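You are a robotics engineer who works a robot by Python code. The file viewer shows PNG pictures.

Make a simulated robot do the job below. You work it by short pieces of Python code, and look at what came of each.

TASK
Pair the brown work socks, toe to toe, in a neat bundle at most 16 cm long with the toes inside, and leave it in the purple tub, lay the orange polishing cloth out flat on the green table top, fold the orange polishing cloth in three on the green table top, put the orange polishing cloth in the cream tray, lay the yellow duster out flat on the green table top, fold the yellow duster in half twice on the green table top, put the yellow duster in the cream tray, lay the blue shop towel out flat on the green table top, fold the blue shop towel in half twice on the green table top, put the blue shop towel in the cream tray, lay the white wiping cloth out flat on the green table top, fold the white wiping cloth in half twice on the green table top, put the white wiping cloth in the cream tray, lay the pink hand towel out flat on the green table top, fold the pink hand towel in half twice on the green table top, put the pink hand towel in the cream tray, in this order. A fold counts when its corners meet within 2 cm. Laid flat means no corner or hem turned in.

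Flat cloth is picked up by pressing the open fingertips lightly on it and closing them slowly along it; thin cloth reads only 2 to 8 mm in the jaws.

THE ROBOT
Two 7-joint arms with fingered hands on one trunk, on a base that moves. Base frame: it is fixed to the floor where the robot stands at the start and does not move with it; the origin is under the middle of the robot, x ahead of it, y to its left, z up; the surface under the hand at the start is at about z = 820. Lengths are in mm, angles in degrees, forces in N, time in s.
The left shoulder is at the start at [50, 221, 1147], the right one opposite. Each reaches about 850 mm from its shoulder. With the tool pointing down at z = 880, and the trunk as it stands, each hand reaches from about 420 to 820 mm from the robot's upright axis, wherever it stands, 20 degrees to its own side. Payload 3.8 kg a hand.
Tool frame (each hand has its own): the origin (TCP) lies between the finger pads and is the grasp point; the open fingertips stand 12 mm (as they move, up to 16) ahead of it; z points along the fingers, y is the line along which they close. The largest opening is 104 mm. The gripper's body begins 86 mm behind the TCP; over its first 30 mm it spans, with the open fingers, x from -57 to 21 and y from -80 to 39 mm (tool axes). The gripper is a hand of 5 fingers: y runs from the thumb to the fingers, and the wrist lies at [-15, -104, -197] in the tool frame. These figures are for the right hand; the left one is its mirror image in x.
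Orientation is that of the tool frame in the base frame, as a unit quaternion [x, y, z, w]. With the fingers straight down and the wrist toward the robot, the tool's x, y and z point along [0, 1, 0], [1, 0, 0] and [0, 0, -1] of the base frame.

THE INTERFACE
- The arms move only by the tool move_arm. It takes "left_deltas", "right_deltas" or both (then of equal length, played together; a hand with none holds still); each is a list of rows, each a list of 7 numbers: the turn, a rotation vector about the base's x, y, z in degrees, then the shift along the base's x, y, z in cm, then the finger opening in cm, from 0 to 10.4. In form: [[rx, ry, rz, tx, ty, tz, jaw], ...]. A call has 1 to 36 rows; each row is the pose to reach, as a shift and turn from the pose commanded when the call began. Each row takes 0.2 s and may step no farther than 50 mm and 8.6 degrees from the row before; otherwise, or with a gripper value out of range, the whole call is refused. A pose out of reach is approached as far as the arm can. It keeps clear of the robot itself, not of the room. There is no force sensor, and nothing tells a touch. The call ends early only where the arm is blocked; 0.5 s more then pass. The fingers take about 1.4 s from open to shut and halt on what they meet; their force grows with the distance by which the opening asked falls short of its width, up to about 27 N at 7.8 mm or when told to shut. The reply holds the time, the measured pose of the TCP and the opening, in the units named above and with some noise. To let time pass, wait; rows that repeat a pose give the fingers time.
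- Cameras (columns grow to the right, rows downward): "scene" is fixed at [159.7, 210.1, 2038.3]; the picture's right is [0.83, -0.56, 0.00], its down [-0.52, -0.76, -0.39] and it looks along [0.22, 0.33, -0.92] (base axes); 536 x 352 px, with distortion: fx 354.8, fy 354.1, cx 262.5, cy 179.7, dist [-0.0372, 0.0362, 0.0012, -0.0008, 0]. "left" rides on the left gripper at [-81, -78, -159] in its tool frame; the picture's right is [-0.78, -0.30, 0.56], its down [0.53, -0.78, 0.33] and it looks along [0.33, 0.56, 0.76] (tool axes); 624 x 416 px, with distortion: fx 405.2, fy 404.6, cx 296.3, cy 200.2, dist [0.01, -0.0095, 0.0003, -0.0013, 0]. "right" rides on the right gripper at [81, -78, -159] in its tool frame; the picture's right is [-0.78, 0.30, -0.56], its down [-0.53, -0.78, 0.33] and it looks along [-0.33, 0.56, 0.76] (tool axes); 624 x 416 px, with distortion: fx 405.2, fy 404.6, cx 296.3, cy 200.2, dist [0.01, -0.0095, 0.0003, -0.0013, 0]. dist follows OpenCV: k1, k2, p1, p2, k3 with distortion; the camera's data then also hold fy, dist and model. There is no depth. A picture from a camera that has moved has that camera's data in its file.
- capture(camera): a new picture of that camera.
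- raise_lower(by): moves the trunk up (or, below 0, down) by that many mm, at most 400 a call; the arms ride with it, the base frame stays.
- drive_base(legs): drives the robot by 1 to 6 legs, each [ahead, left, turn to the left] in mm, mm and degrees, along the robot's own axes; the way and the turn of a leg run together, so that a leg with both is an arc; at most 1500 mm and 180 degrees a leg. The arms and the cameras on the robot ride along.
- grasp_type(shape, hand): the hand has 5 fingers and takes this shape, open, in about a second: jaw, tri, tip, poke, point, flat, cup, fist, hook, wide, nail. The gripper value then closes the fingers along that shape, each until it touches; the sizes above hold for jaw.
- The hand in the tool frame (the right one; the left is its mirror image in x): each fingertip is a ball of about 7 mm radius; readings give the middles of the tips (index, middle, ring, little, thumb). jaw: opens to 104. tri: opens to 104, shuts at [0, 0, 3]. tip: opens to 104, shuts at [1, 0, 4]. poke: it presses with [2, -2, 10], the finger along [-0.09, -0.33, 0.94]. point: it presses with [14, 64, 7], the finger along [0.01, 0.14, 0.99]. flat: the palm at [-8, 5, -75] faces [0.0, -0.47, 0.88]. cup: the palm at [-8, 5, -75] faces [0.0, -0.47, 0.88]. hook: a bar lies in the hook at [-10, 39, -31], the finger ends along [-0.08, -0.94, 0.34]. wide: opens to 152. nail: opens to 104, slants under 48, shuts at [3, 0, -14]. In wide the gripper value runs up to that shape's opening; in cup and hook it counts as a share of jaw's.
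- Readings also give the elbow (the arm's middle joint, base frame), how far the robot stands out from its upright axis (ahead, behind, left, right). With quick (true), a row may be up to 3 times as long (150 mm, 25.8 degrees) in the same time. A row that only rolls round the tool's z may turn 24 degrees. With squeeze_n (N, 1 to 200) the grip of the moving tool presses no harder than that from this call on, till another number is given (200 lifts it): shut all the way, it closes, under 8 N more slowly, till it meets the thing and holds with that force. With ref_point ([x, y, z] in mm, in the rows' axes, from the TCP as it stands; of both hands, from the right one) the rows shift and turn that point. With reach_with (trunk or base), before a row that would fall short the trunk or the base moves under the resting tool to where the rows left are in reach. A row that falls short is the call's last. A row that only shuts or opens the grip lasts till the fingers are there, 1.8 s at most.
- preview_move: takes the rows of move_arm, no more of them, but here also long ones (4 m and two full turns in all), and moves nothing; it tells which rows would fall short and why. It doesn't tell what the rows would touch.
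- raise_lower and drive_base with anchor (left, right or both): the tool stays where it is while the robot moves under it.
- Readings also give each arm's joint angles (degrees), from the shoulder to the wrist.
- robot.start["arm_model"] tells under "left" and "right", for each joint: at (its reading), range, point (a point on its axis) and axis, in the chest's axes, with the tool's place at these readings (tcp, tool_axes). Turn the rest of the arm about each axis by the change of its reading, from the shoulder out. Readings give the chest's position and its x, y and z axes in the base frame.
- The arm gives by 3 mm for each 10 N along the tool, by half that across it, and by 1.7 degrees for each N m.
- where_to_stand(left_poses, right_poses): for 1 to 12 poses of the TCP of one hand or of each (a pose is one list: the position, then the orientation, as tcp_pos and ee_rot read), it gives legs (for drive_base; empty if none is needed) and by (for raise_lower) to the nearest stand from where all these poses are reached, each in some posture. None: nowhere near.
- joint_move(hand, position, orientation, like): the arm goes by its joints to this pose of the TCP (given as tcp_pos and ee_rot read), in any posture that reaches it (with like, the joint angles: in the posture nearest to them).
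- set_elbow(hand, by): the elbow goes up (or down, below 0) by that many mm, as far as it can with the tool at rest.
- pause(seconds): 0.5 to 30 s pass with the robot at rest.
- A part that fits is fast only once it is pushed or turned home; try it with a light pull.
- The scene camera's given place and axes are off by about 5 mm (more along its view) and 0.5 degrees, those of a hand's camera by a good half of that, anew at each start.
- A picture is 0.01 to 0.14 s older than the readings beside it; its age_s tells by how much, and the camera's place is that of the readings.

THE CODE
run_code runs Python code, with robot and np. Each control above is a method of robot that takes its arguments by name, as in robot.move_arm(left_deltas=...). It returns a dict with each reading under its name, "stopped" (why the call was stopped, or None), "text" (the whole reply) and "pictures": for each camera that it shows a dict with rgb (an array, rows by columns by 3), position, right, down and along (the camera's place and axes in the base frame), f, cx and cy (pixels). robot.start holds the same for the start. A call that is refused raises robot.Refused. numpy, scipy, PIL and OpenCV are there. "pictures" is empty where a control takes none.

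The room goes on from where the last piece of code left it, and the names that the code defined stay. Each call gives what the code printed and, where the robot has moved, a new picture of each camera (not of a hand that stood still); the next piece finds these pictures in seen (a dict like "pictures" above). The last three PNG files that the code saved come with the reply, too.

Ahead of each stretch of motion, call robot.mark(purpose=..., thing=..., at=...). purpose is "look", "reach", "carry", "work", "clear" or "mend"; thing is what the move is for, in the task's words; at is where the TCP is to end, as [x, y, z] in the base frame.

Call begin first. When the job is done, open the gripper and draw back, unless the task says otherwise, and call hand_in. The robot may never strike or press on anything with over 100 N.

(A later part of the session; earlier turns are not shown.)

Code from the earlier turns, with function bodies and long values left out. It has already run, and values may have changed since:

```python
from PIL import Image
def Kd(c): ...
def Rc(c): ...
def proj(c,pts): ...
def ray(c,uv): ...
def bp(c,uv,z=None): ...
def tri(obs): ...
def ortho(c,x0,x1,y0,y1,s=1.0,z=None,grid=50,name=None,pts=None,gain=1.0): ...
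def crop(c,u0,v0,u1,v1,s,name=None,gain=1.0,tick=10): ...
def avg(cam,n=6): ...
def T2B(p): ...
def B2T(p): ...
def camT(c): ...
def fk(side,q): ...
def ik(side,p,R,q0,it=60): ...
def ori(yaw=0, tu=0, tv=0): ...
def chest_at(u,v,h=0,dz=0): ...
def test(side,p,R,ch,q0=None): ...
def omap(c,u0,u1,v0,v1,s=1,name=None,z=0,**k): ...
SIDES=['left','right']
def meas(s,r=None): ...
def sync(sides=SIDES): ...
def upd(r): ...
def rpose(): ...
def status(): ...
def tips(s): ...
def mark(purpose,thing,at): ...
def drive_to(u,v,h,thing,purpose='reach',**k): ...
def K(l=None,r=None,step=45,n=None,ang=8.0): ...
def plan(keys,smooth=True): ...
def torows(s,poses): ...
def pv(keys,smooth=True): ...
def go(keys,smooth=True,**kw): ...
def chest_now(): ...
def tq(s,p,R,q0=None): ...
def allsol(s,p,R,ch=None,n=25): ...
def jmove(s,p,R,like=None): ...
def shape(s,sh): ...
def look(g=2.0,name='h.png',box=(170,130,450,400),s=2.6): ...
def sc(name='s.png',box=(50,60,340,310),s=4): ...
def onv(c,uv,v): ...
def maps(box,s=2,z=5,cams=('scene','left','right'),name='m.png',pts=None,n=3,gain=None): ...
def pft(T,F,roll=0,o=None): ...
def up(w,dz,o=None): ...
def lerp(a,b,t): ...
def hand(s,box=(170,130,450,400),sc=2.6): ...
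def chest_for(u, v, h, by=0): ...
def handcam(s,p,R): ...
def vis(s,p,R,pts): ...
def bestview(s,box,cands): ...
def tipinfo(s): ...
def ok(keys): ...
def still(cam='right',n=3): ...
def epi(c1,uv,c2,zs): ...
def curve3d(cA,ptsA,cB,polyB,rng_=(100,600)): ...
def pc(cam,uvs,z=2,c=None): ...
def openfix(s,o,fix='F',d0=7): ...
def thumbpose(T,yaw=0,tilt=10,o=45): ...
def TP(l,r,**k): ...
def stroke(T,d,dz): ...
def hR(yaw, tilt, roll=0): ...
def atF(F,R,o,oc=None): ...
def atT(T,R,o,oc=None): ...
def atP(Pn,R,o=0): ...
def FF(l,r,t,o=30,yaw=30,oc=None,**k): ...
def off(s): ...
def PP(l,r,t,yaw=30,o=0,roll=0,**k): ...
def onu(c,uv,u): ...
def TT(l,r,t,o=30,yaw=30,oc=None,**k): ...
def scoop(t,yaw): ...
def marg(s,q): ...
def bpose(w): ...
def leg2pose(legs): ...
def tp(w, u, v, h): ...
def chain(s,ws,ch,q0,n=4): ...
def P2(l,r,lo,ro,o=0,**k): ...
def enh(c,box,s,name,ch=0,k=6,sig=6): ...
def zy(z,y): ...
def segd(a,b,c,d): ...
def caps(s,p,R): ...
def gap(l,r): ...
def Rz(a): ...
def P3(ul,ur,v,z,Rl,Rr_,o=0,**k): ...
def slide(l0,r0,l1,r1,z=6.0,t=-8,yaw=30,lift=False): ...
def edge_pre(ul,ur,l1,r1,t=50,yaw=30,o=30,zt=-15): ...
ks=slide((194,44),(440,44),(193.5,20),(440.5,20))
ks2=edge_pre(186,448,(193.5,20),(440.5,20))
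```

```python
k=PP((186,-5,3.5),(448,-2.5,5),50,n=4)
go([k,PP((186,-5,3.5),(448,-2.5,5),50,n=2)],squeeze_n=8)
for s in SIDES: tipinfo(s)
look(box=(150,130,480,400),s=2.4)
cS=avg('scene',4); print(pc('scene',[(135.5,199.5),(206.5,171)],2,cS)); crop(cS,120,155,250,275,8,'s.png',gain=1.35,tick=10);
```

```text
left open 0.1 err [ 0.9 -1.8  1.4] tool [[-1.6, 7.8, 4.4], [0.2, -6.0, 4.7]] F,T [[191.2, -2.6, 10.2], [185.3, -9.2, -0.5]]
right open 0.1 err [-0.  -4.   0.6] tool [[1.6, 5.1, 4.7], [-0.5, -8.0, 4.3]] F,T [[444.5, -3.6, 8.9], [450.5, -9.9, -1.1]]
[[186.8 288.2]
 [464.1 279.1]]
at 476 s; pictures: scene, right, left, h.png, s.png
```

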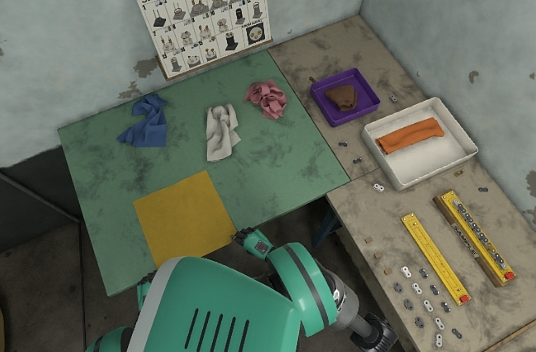

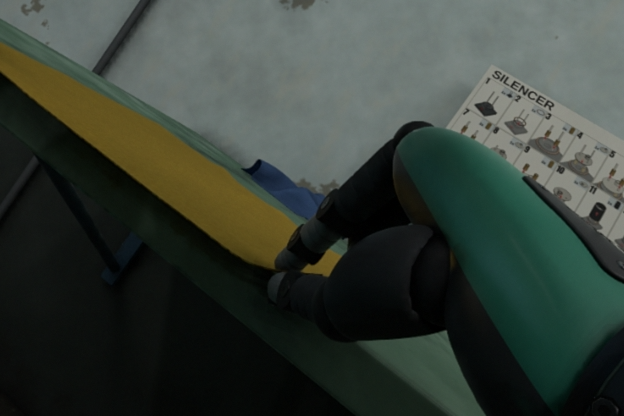

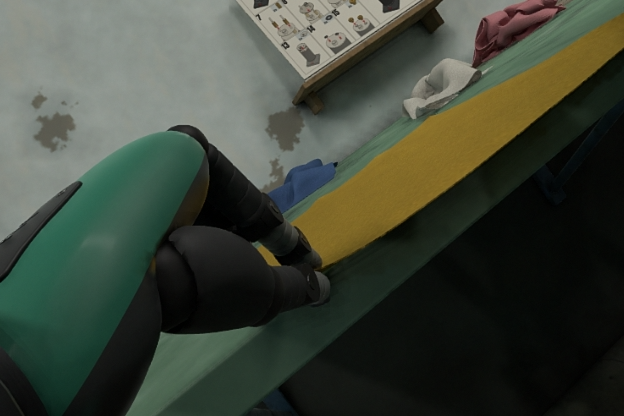

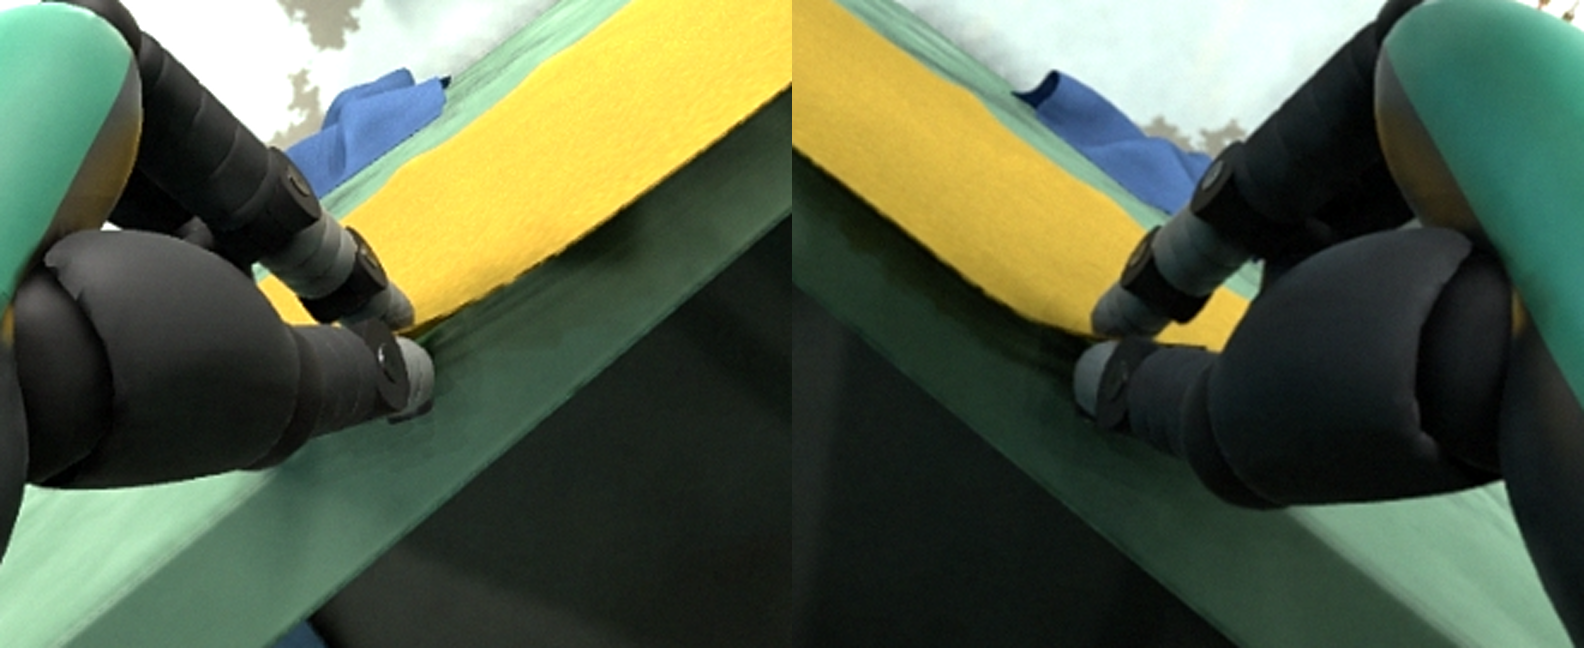

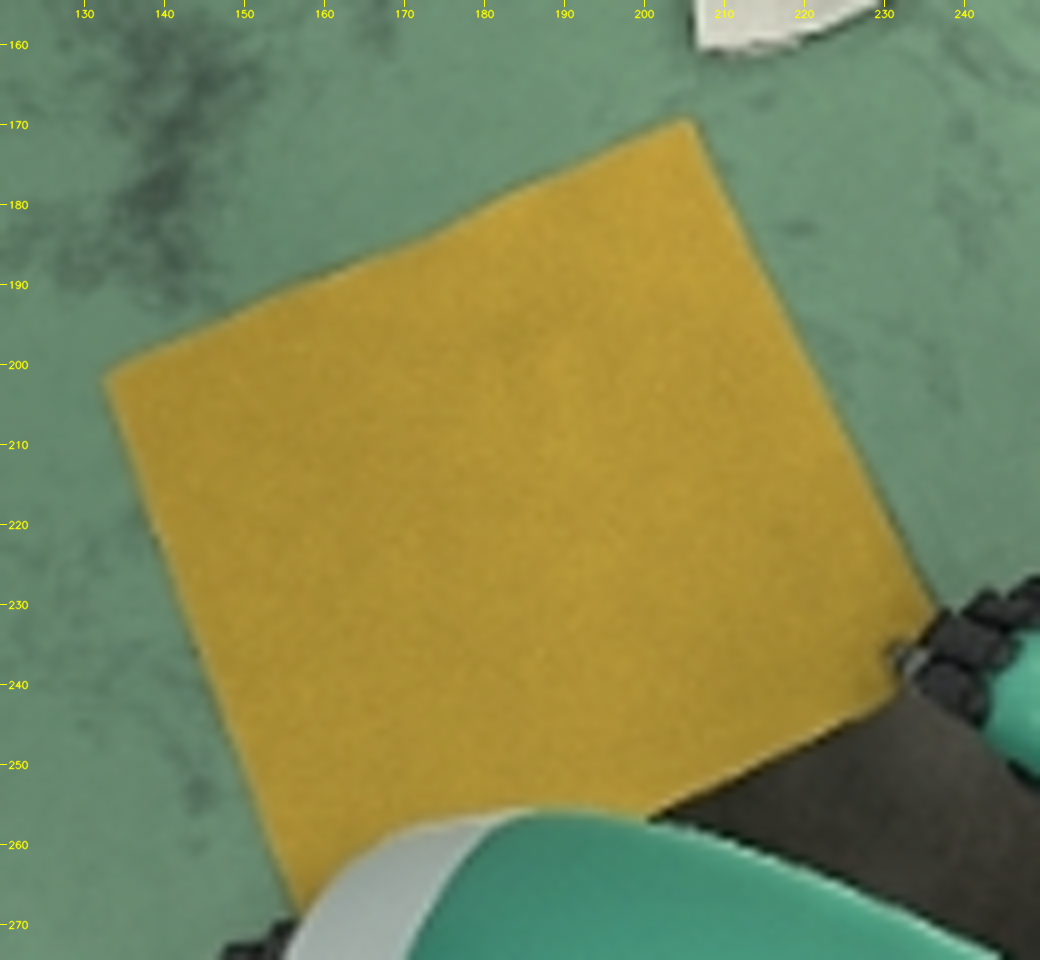

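```python
far=pc('scene',[(132.3,201.5),(205.7,169.2)],2,cS)-[2,4]; print(far)
def foldkeys(ul,ur,ul2,ur2,v0,vl,vr,H,tend=-32,roll=0,yend=5,zend=20):
    # fractions along the way, height, tilt
    rows=[(0.01,22,48,12),(.15,.55*H,32,22),(.35,.9*H,10,28),(.53,H,-8,28),(.73,.82*H,tend+8,28),(.89,.48*H,tend+1,20),(.965,zend+16,tend,12),(1.,zend,tend,7)]
    ks=[]
    for f,z,t,st in rows:
        g=min(1,f*1.4)
        ks.append(PP((lerp(ul,ul2,f),lerp(v0,vl,f),z),(lerp(ur,ur2,f),lerp(v0,vr,f),z),t,yaw=float(lerp(30,yend,g)),roll=roll*g,step=st))
    return ks
ks=foldkeys(187,447,190,446,-5,269,269,115)
print(ok(ks),tq('left',*ks[-1]['left'][:2]),tq('right',*ks[-1]['right'][:2]),gap(ks[-1]['left'],ks[-1]['right']))
ks=foldkeys(187,447,190,446,-5,269,269,115,tend=-38); print(ok(ks))
```

```text
[[171.8 281.9]
 [462.3 283.3]]
True (array([ 65.,  13., -60.,  45.,  53., -81.,  22.]), np.float64(0.0), np.float64(0.0), array([ 54., -15., 288.])) (array([ 63.,  12., -54.,  46.,  47., -83.,  20.]), np.float64(0.0), np.float64(0.0), array([577., -18., 279.])) [(31, 'cam', 'cam'), (51, 'cam', 'stalk'), (51, 'stalk', 'cam')]
True
at 480 s; pictures: scene
```

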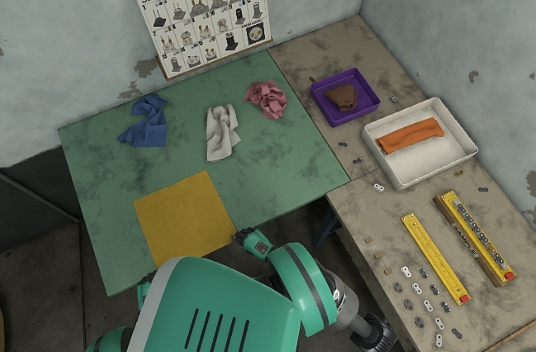

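```python
ks=foldkeys(187,447,187.5,447,-5,269,270,115,tend=-36)
mark('work','yellow duster',(447,270,20)); go(ks[:-1])
for s in SIDES: tipinfo(s)
cs=maps((140,490,190,330),s=2.6,z=2,cams=('left','right'),n=1)
Image.fromarray(np.hstack([crop(cs['left'],224,66,624,416,2,gain=1.7,tick=0),crop(cs['right'],0,66,400,416,2,gain=2.1,tick=0)])).save('h.png')
```

```text
left open 0.1 err [ 0.9 -1.2  0.6] tool [[-1.6, 7.8, 4.4], [-0.5, -4.6, 4.0]] F,T [[190.4, 263.7, 31.2], [188.5, 254.1, 38.9]]
right open 0.1 err [-0.8 -4.  -0.3] tool [[1.5, 6.0, 4.7], [-0.3, -7.4, 3.9]] F,T [[444.3, 260.5, 31.2], [447.0, 250.1, 39.5]]
at 485 s; pictures: scene, right, left, m.png, h.png
```

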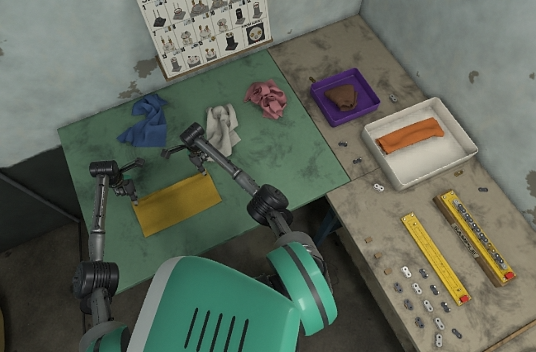

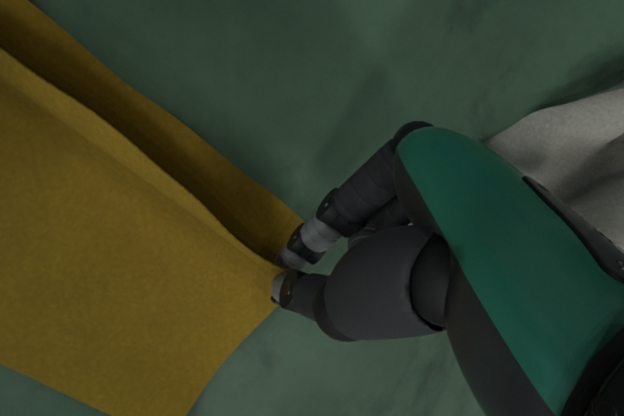

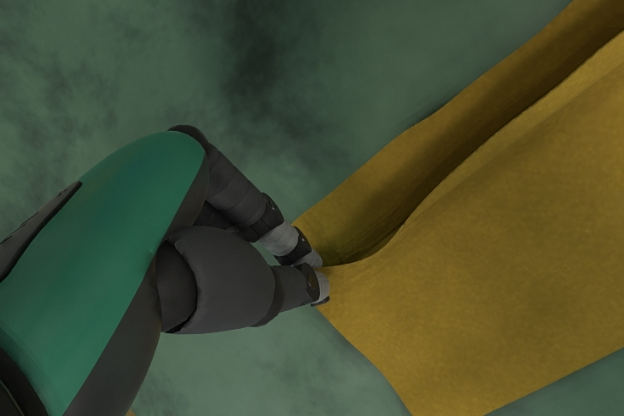

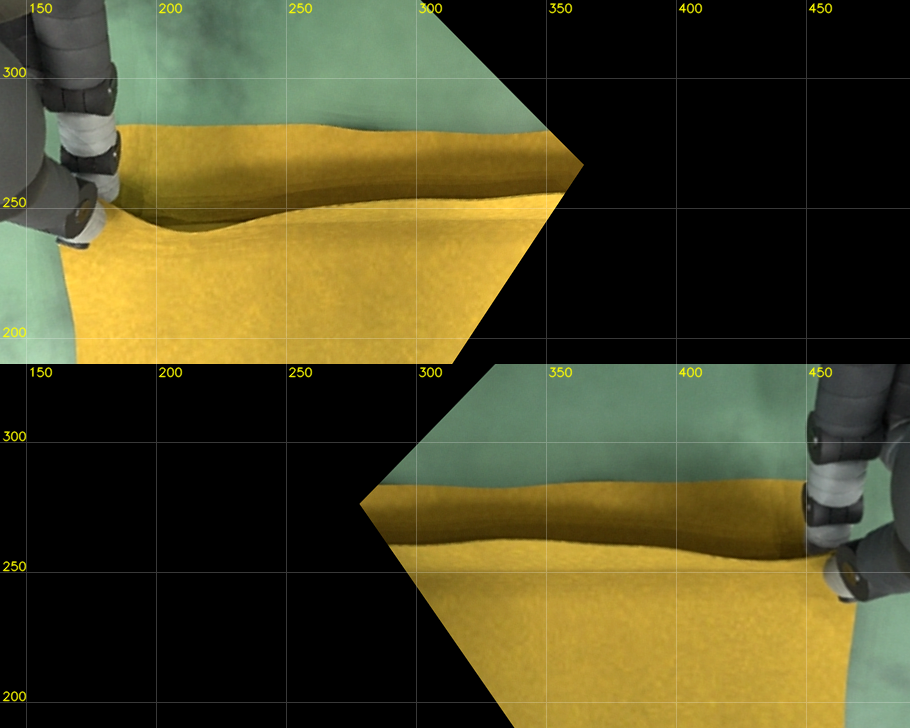

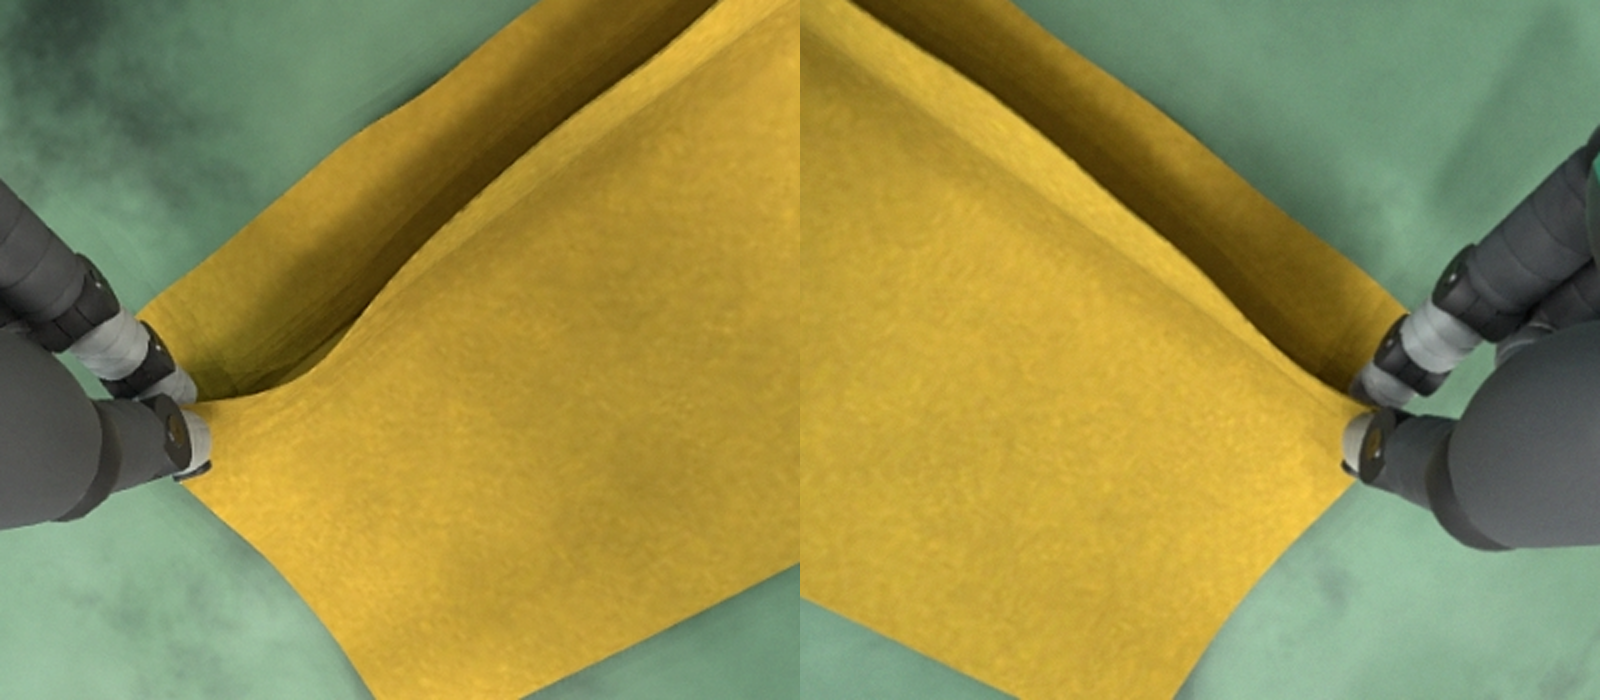

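```python
def release_fwd(l,r,t,yaw=5,roll=0,o=24):
    Rl,Rr_=hR(-yaw,t,roll),hR(yaw,t,-roll)
    Fl=np.array(l)+Rl[:,1]*6; Fr=np.array(r)+Rr_[:,1]*6
    f=lambda d,oo,n:K(l=atF(Fl+d,Rl,oo),r=atF(Fr+d,Rr_,oo),n=n)
    return [f(np.array([0,1,0]),o,3),f(np.array([0,22,1]),o+4,3),f(np.array([0,30,22]),o+6,2)]
l,r=(187,270,18),(448,273,18)
k=PP(l,r,-36,yaw=5,step=7); rel=release_fwd(l,r,-36)
print(ok([k]+rel))
go([k]); mark('clear','yellow duster',(448,300,40)); go(rel)
cs=maps((140,490,100,330),s=1.6,z=3,n=2)
```

```text
True
at 493 s; pictures: scene, right, left, m.png
```

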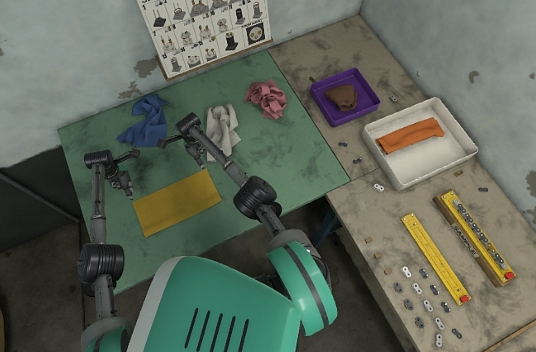

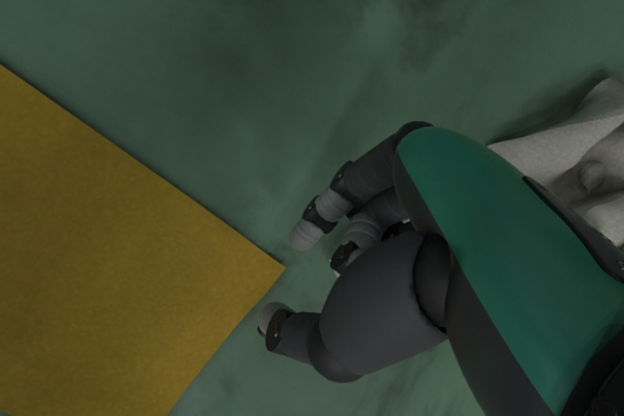

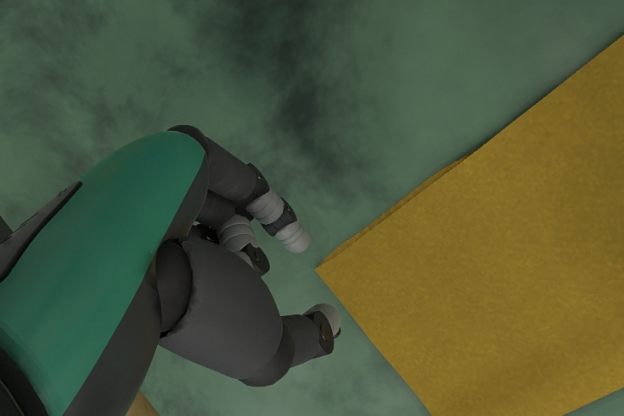

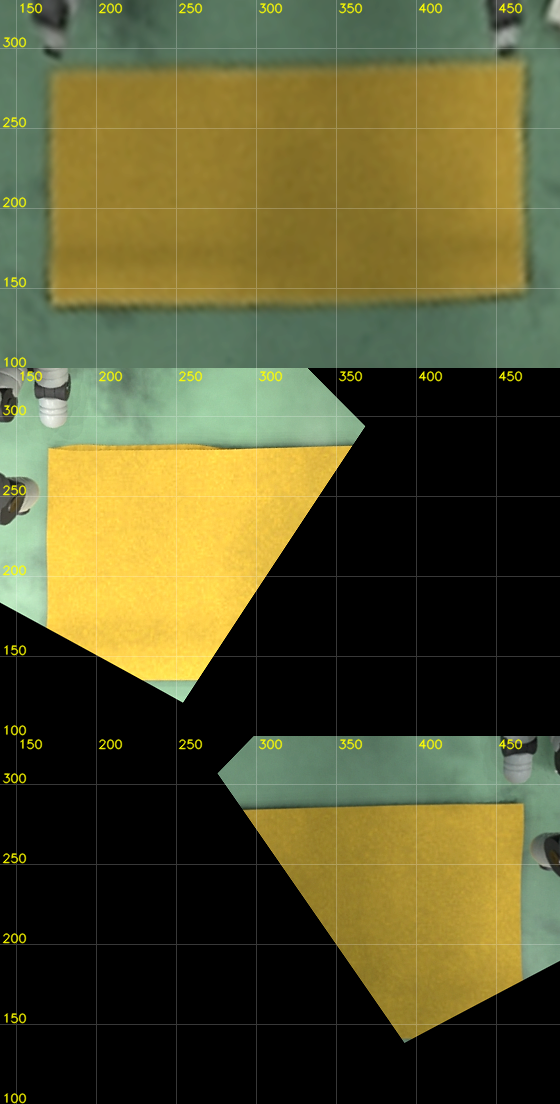

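```python
def turnkeys(c0,a0,c1,a1,pl,pr,z,yl=(-80,0),yr=(-10,70),t=-8,o=30,n=12,pw=2):
    def at(s,zz,**k):
        a=np.radians(lerp(a0,a1,s)); M=np.array([[np.cos(a),-np.sin(a)],[np.sin(a),np.cos(a)]]); c=lerp(c0,c1,s**pw)
        L_=c+M@np.array(pl,float); R_=c+M@np.array(pr,float)
        return K(l=atF((*L_,zz),hR(float(lerp(*yl,s)),t),o),r=atF((*R_,zz),hR(float(lerp(*yr,s)),t),o),**k)
    pre=[at(0,z+22,step=30),at(0,z+8,step=10),at(0,z,step=4.1),at(0,z,n=1)]
    s=np.linspace(0,1,n+1)[1:]; s=.5*s+.5*(3*s**2-2*s**3)
    return pre,[at(x,z,n=1) for x in s]+[at(1,z,n=1)],at
pre,tk,at=turnkeys((318,209.5),0.9,(320,131),90,(-112,45),(112,-38),6.3,n=16)
print(ok(pre+tk),[gap(k['left'],k['right'])[0] for k in tk[::4]])
mark('work','yellow duster',(358,243,7)); go(pre)
for s in SIDES: tipinfo(s)
go(tk,smooth=False)
cs=maps((190,450,-50,310),s=1.6,z=3,n=2)
```

```text
True [(146, 'cam', 'cam'), (147, 'cam', 'cam'), (148, 'cam', 'cam'), (149, 'cam', 'cam'), (149, 'cam', 'cam')]
left open 31.1 err [0.4 0.5 3. ] tool [[0.4, 20.7, 3.5], [0.6, -23.2, 3.0]] F,T [[204.5, 253.5, 9.9], [161.7, 246.1, 16.6]]
right open 31.1 err [-0.  -3.5  2.5] tool [[0.0, 21.6, 4.8], [0.3, -23.0, 2.2]] F,T [[430.5, 169.5, 8.6], [422.6, 126.2, 16.2]]
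at 500 s; pictures: scene, right, left, m.png
```

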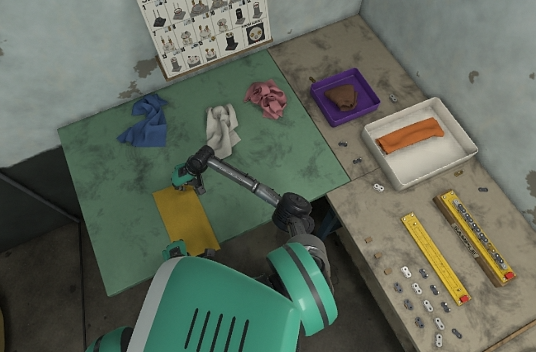

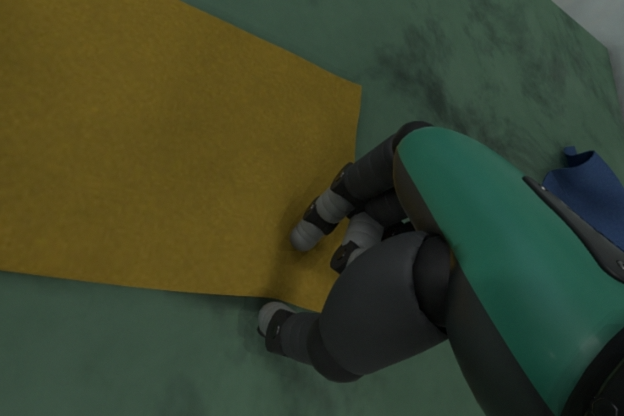

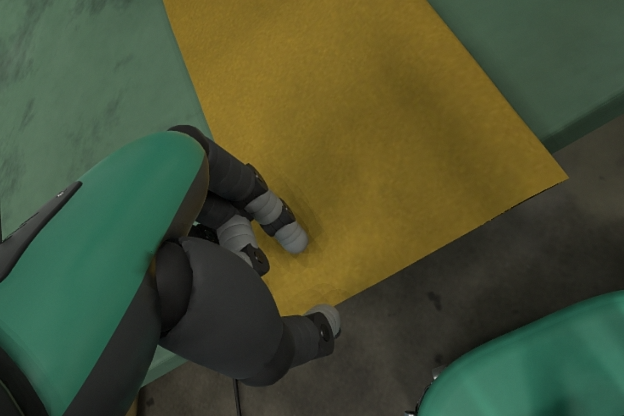

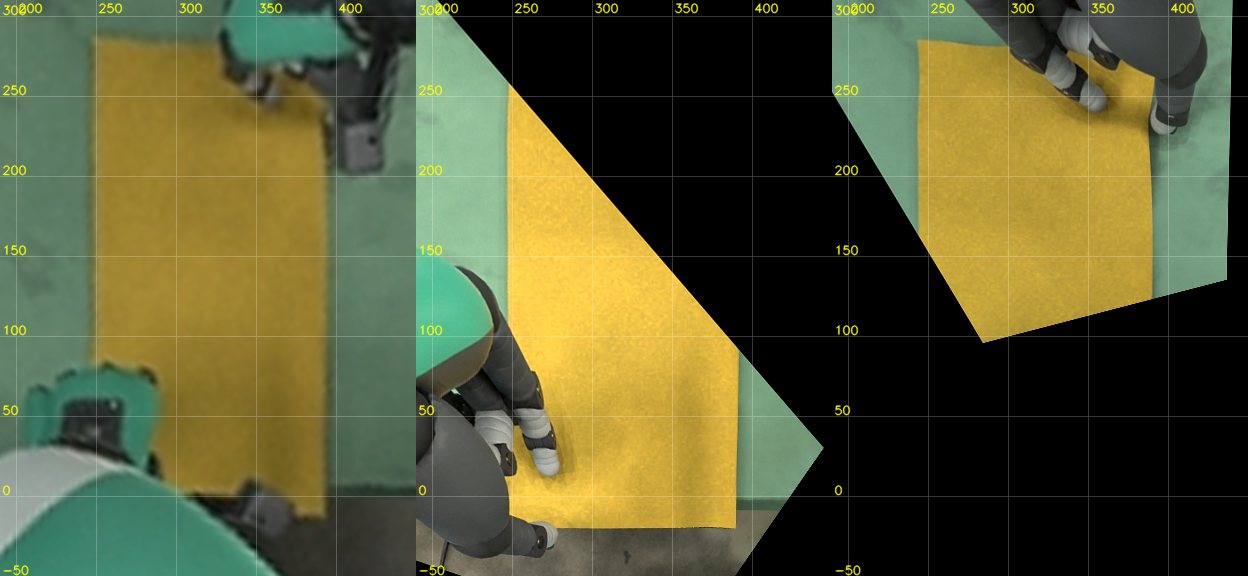

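```python
def mingap(ks):
    o=plan(ks); return min((gap(a,b)[0],i) for i,(a,b) in enumerate(zip(o['left'],o['right'])))
ul,ur=263,373
ks=[K(l=atF((274,19,24),hR(-5,-4),30),r=atF((362,238,28),hR(66,-4),30),n=2),
    K(l=atF((268,5,30),hR(-28,22),30),r=atF((378,90,42),hR(48,20),30),step=36),
    FF((ul-2,-10,27),(ur+2,-10,27),38,o=32,yaw=38,step=28),
    TT((ul-14,-32,-17),(ur+14,-32,-17),50,o=34,yaw=35,n=3),
    TT((ul-5,-11,-17),(ur+5,-9,-16),50,o=34,yaw=35,n=3)]
print(mingap(ks))
fk2=foldkeys(ul,ur,ul,ur,-5,266,262,115,tend=-34,roll=25,yend=12)
print(ok(ks), [gap(k['left'],k['right'])[0] for k in fk2]); print(fk2[-1]['left'][1].round(2))
for s in SIDES: print(tq(s,*fk2[-1][s][:2]))
```

```text
((80, 'thumb', 'thumb'), 16)
True [(86, 'thumb', 'thumb'), (82, 'cam', 'cam'), (56, 'cam', 'cam'), (44, 'cam', 'cam'), (49, 'cam', 'cam'), (39, 'cam', 'cam'), (37, 'cam', 'cam'), (37, 'cam', 'cam')]
[[-0.94  0.17  0.31]
 [-0.04  0.81 -0.58]
 [-0.35 -0.56 -0.75]]
(array([ 61.,   4., -38.,  35.,  54., -79.,  17.]), np.float64(0.0), np.float64(0.0), array([ 91., -18., 275.]))
(array([ 62.,   9., -51.,  39.,  66., -76.,  20.]), np.float64(0.0), np.float64(0.0), array([563., -16., 279.]))
at 500 s; pictures: scene
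```

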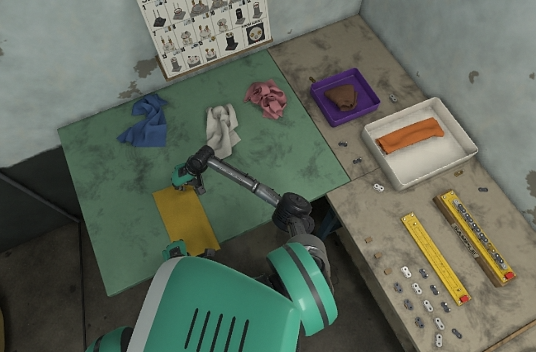

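```python
mark('reach','yellow duster',(ur,-5,4)); go(ks)
for s in SIDES: tipinfo(s)
look(box=(110,110,500,400),s=2.0)
```

```text
left open 31.2 err [-0.6  0.8  1.4] tool [[0.3, 23.5, 4.6], [-0.3, -25.0, 3.3]] F,T [[275.5, 16.2, 19.5], [257.4, -10.8, -16.6]]
right open 35.0 err [-0.1 -1.6  1.6] tool [[0.0, 23.9, 3.8], [0.4, -25.2, 3.1]] F,T [[360.2, 14.8, 22.2], [377.6, -10.9, -15.9]]
at 504 s; pictures: scene, right, left, h.png
```

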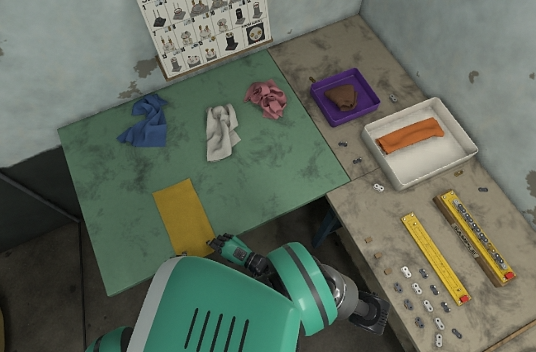

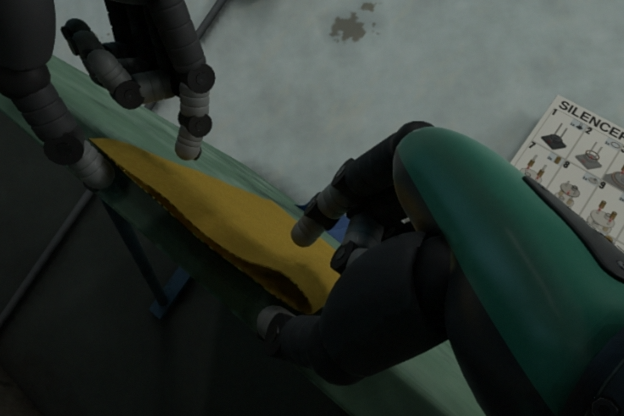

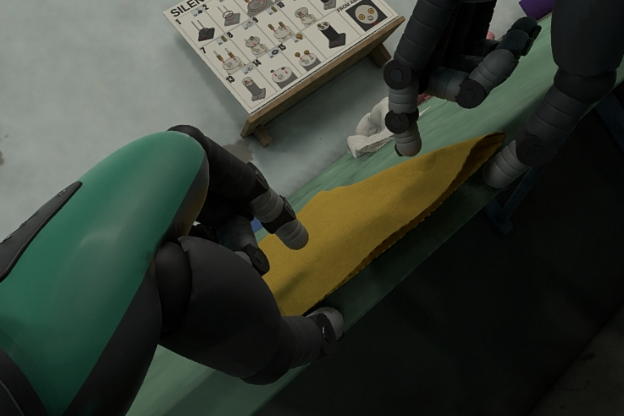

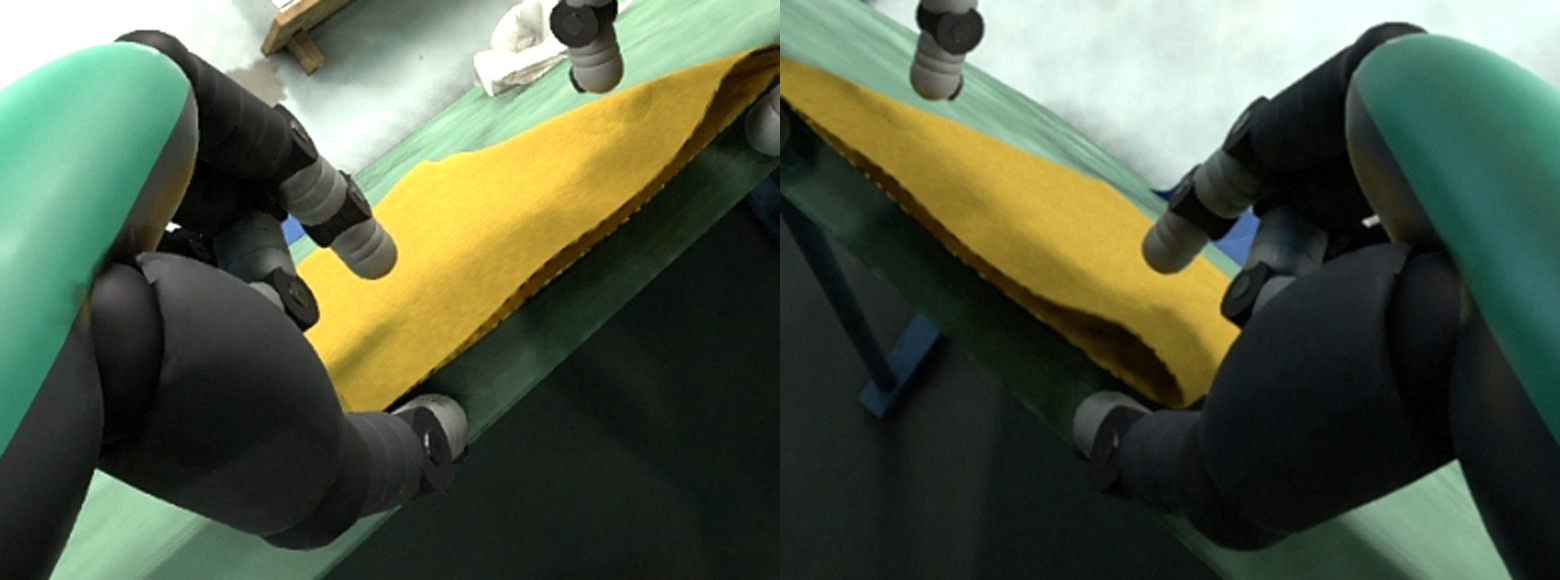

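```python
k=PP((ul,-4,4),(ur,-2,5),50,yaw=35,n=4)
go([k,PP((ul,-4,4),(ur,-2,5),50,yaw=35,n=2)],squeeze_n=8)
for s in SIDES: tipinfo(s)
look(box=(110,110,500,400),s=2.0)
cS=avg('scene',3); omap(cS,200,440,-30,310,2.5,'m.png',z=3,gain=1.35);
```

```text
left open 0.0 err [ 0.2 -0.3  1.5] tool [[-1.5, 7.4, 5.2], [0.7, -5.8, 3.7]] F,T [[268.0, -0.1, 10.0], [260.6, -6.8, 0.9]]
right open 0.1 err [ 1.  -3.6  0.8] tool [[3.8, 6.0, 4.8], [1.3, -8.6, 3.8]] F,T [[368.1, -3.7, 9.7], [375.8, -10.4, -1.1]]
at 509 s; pictures: scene, right, left, h.png, m.png
```

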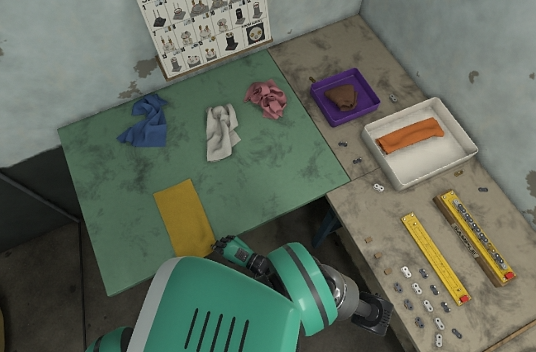

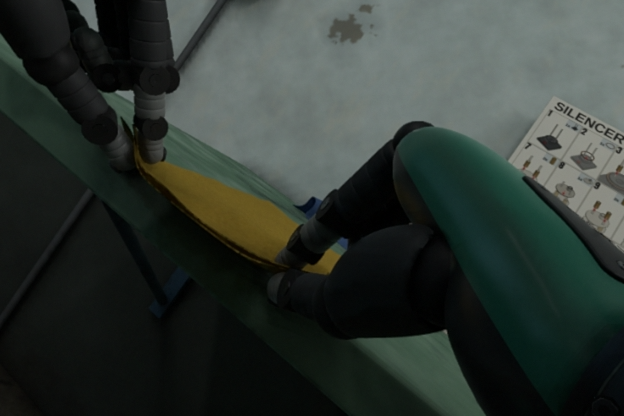

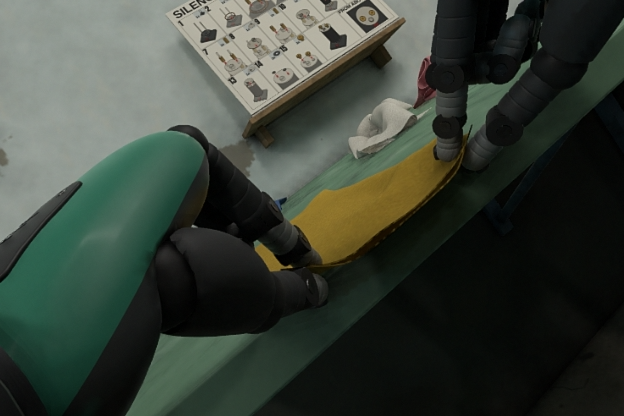

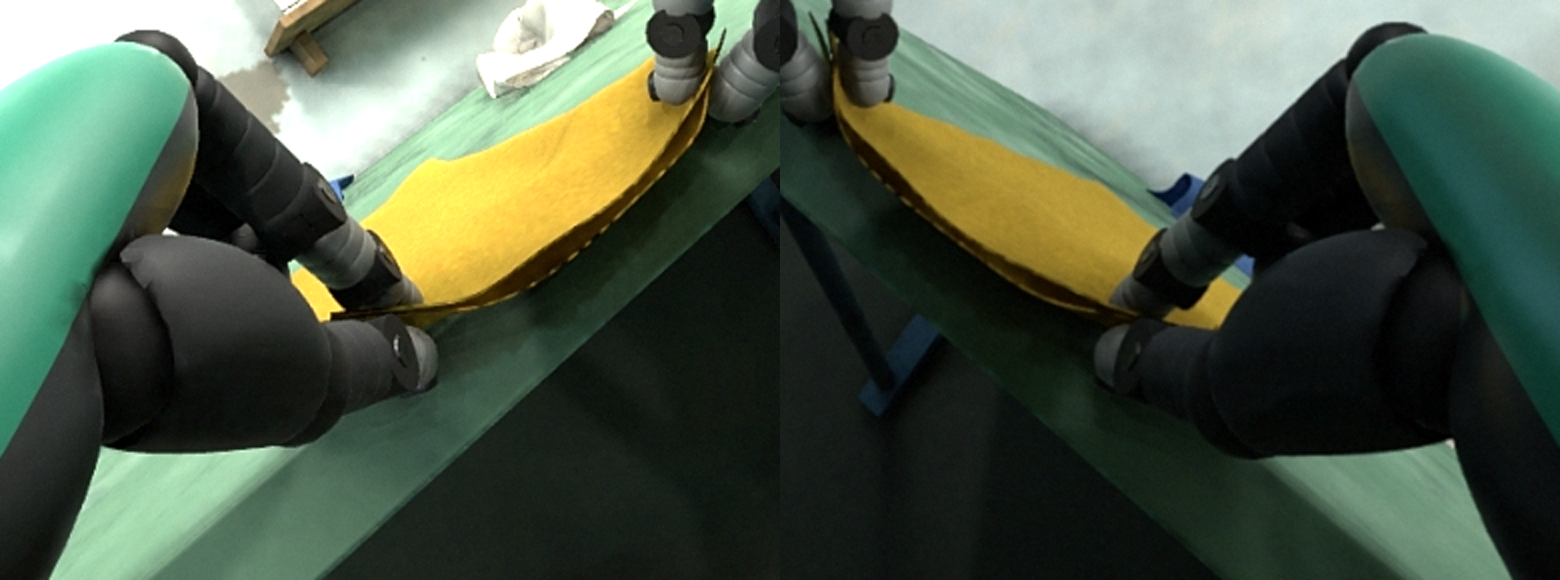

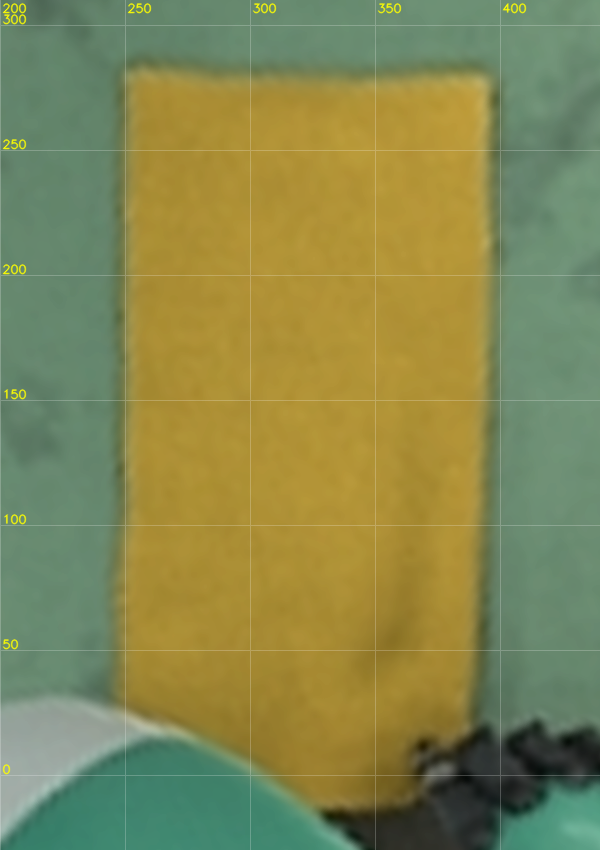

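```python
def foldkeys(ul,ur,ul2,ur2,v0,vl,vr,H,tend=-32,roll=0,yend=5,zend=20,y0=30):
    rows=[(0.01,22,48,12),(.15,.55*H,32,22),(.35,.9*H,10,28),(.53,H,-8,28),(.73,.82*H,tend+8,28),(.89,.48*H,tend+1,20),(.965,zend+16,tend,12),(1.,zend,tend,7)]
    ks=[]
    for f,z,t,st in rows:
        g=min(1,f*1.4)
        ks.append(PP((lerp(ul,ul2,f),lerp(v0,vl,f),z),(lerp(ur,ur2,f),lerp(v0,vr,f),z),t,yaw=float(lerp(y0,yend,g)),roll=roll*min(1,f*2),step=st))
    return ks
ks=foldkeys(ul,ur,267,377.5,-4,266,267,112,tend=-34,roll=23,yend=12,y0=35,zend=21)
print(mingap(ks))
if ok(ks):
    mark('work','yellow duster',(378,267,22)); go(ks[:-1])
    for s in SIDES: tipinfo(s)
    cs=maps((200,440,190,320),s=3,z=3,cams=('left','right'),n=1)
    Image.fromarray(np.hstack([crop(cs['left'],224,66,624,416,2,gain=1.7,tick=0),crop(cs['right'],0,66,400,416,2,gain=2.1,tick=0)])).save('h.png')
```

```text
((25, 'cam', 'cam'), 18)
left open 0.0 err [ 1.  -1.3  2.3] tool [[-5.9, 5.6, 5.0], [2.6, -5.0, 4.0]] F,T [[274.9, 259.0, 36.8], [264.7, 250.8, 40.9]]
right open 0.1 err [-0.5 -3.7  1.2] tool [[2.0, 6.9, 5.0], [-2.2, -6.1, 3.0]] F,T [[373.4, 258.7, 33.8], [380.1, 249.0, 41.0]]
at 514 s; pictures: scene, right, left, m.png, h.png
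```

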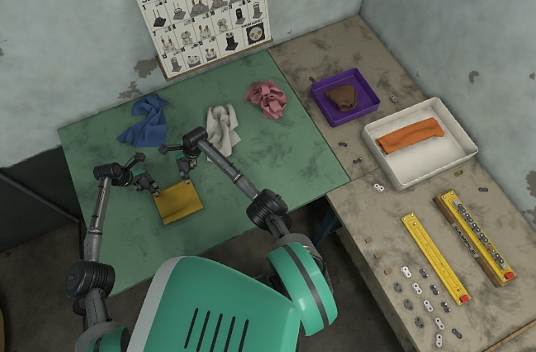

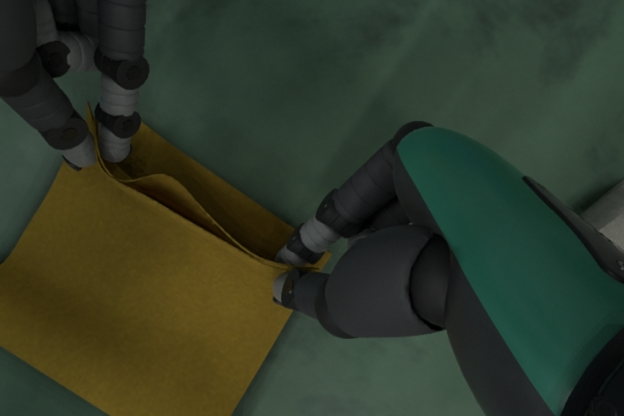

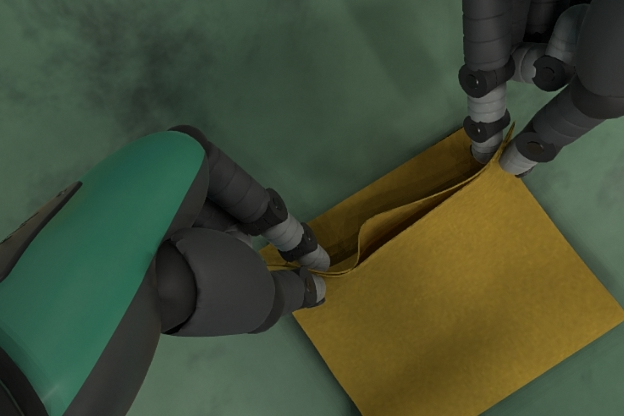

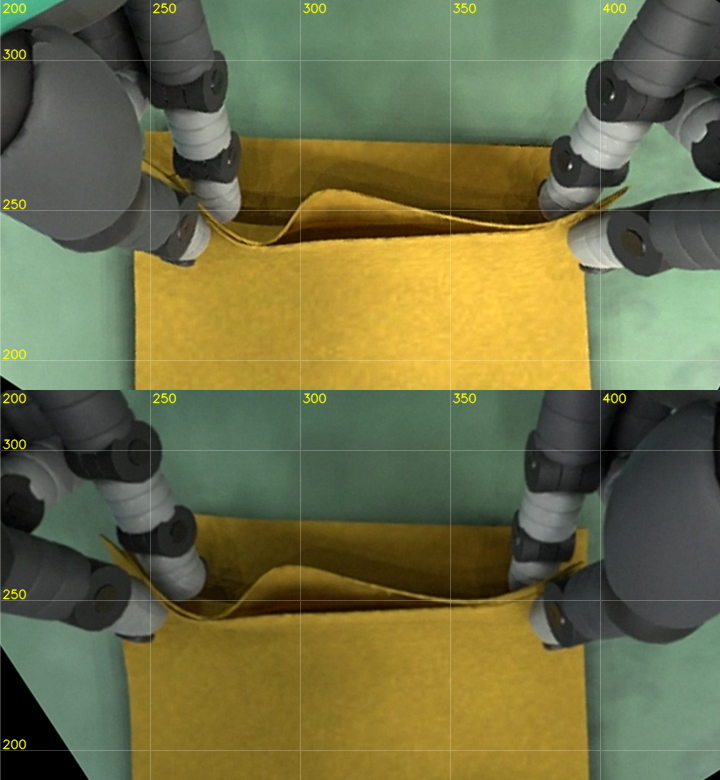

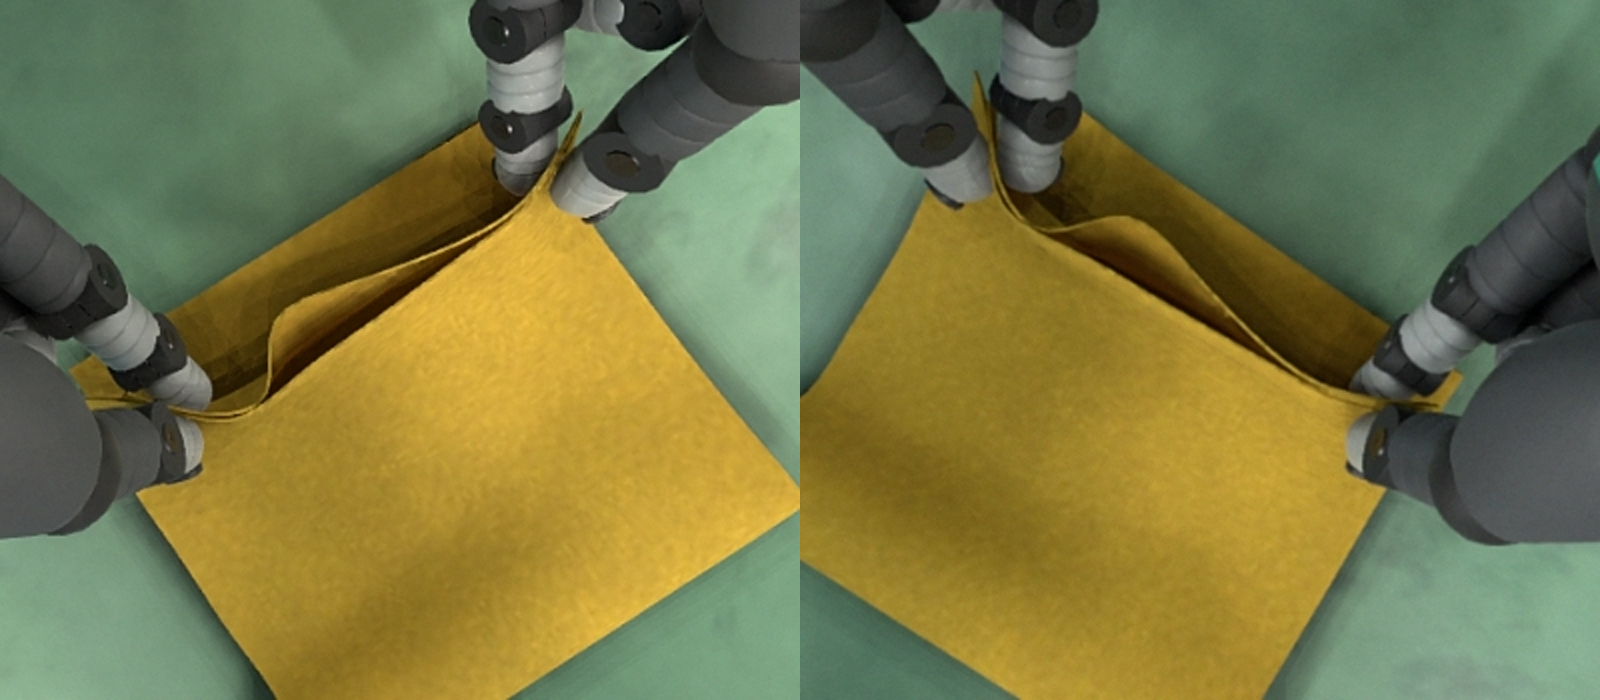

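```python
l,r=(267,262,20),(378,262,21)
k=PP(l,r,-34,yaw=12,roll=23,step=6); rel=release_fwd(l,r,-34,yaw=12,roll=23)
rel=[rel[0]]+[K(l=up(x['left'],(-d,2,0)),r=up(x['right'],(d,2,0)),n=x['n']) for x,d in zip(rel[1:],(6,10))]
if ok([k]+rel):
    go([k]); mark('clear','yellow duster',(388,295,42)); go(rel)
    cs=maps((200,440,100,320),s=2.2,z=5,n=2)
    Image.fromarray(np.hstack([crop(cs['left'],224,66,624,416,2,gain=1.7,tick=0),crop(cs['right'],0,66,400,416,2,gain=2.1,tick=0)])).save('h.png')
```

```text
at 517 s; pictures: scene, right, left, m.png, h.png
```

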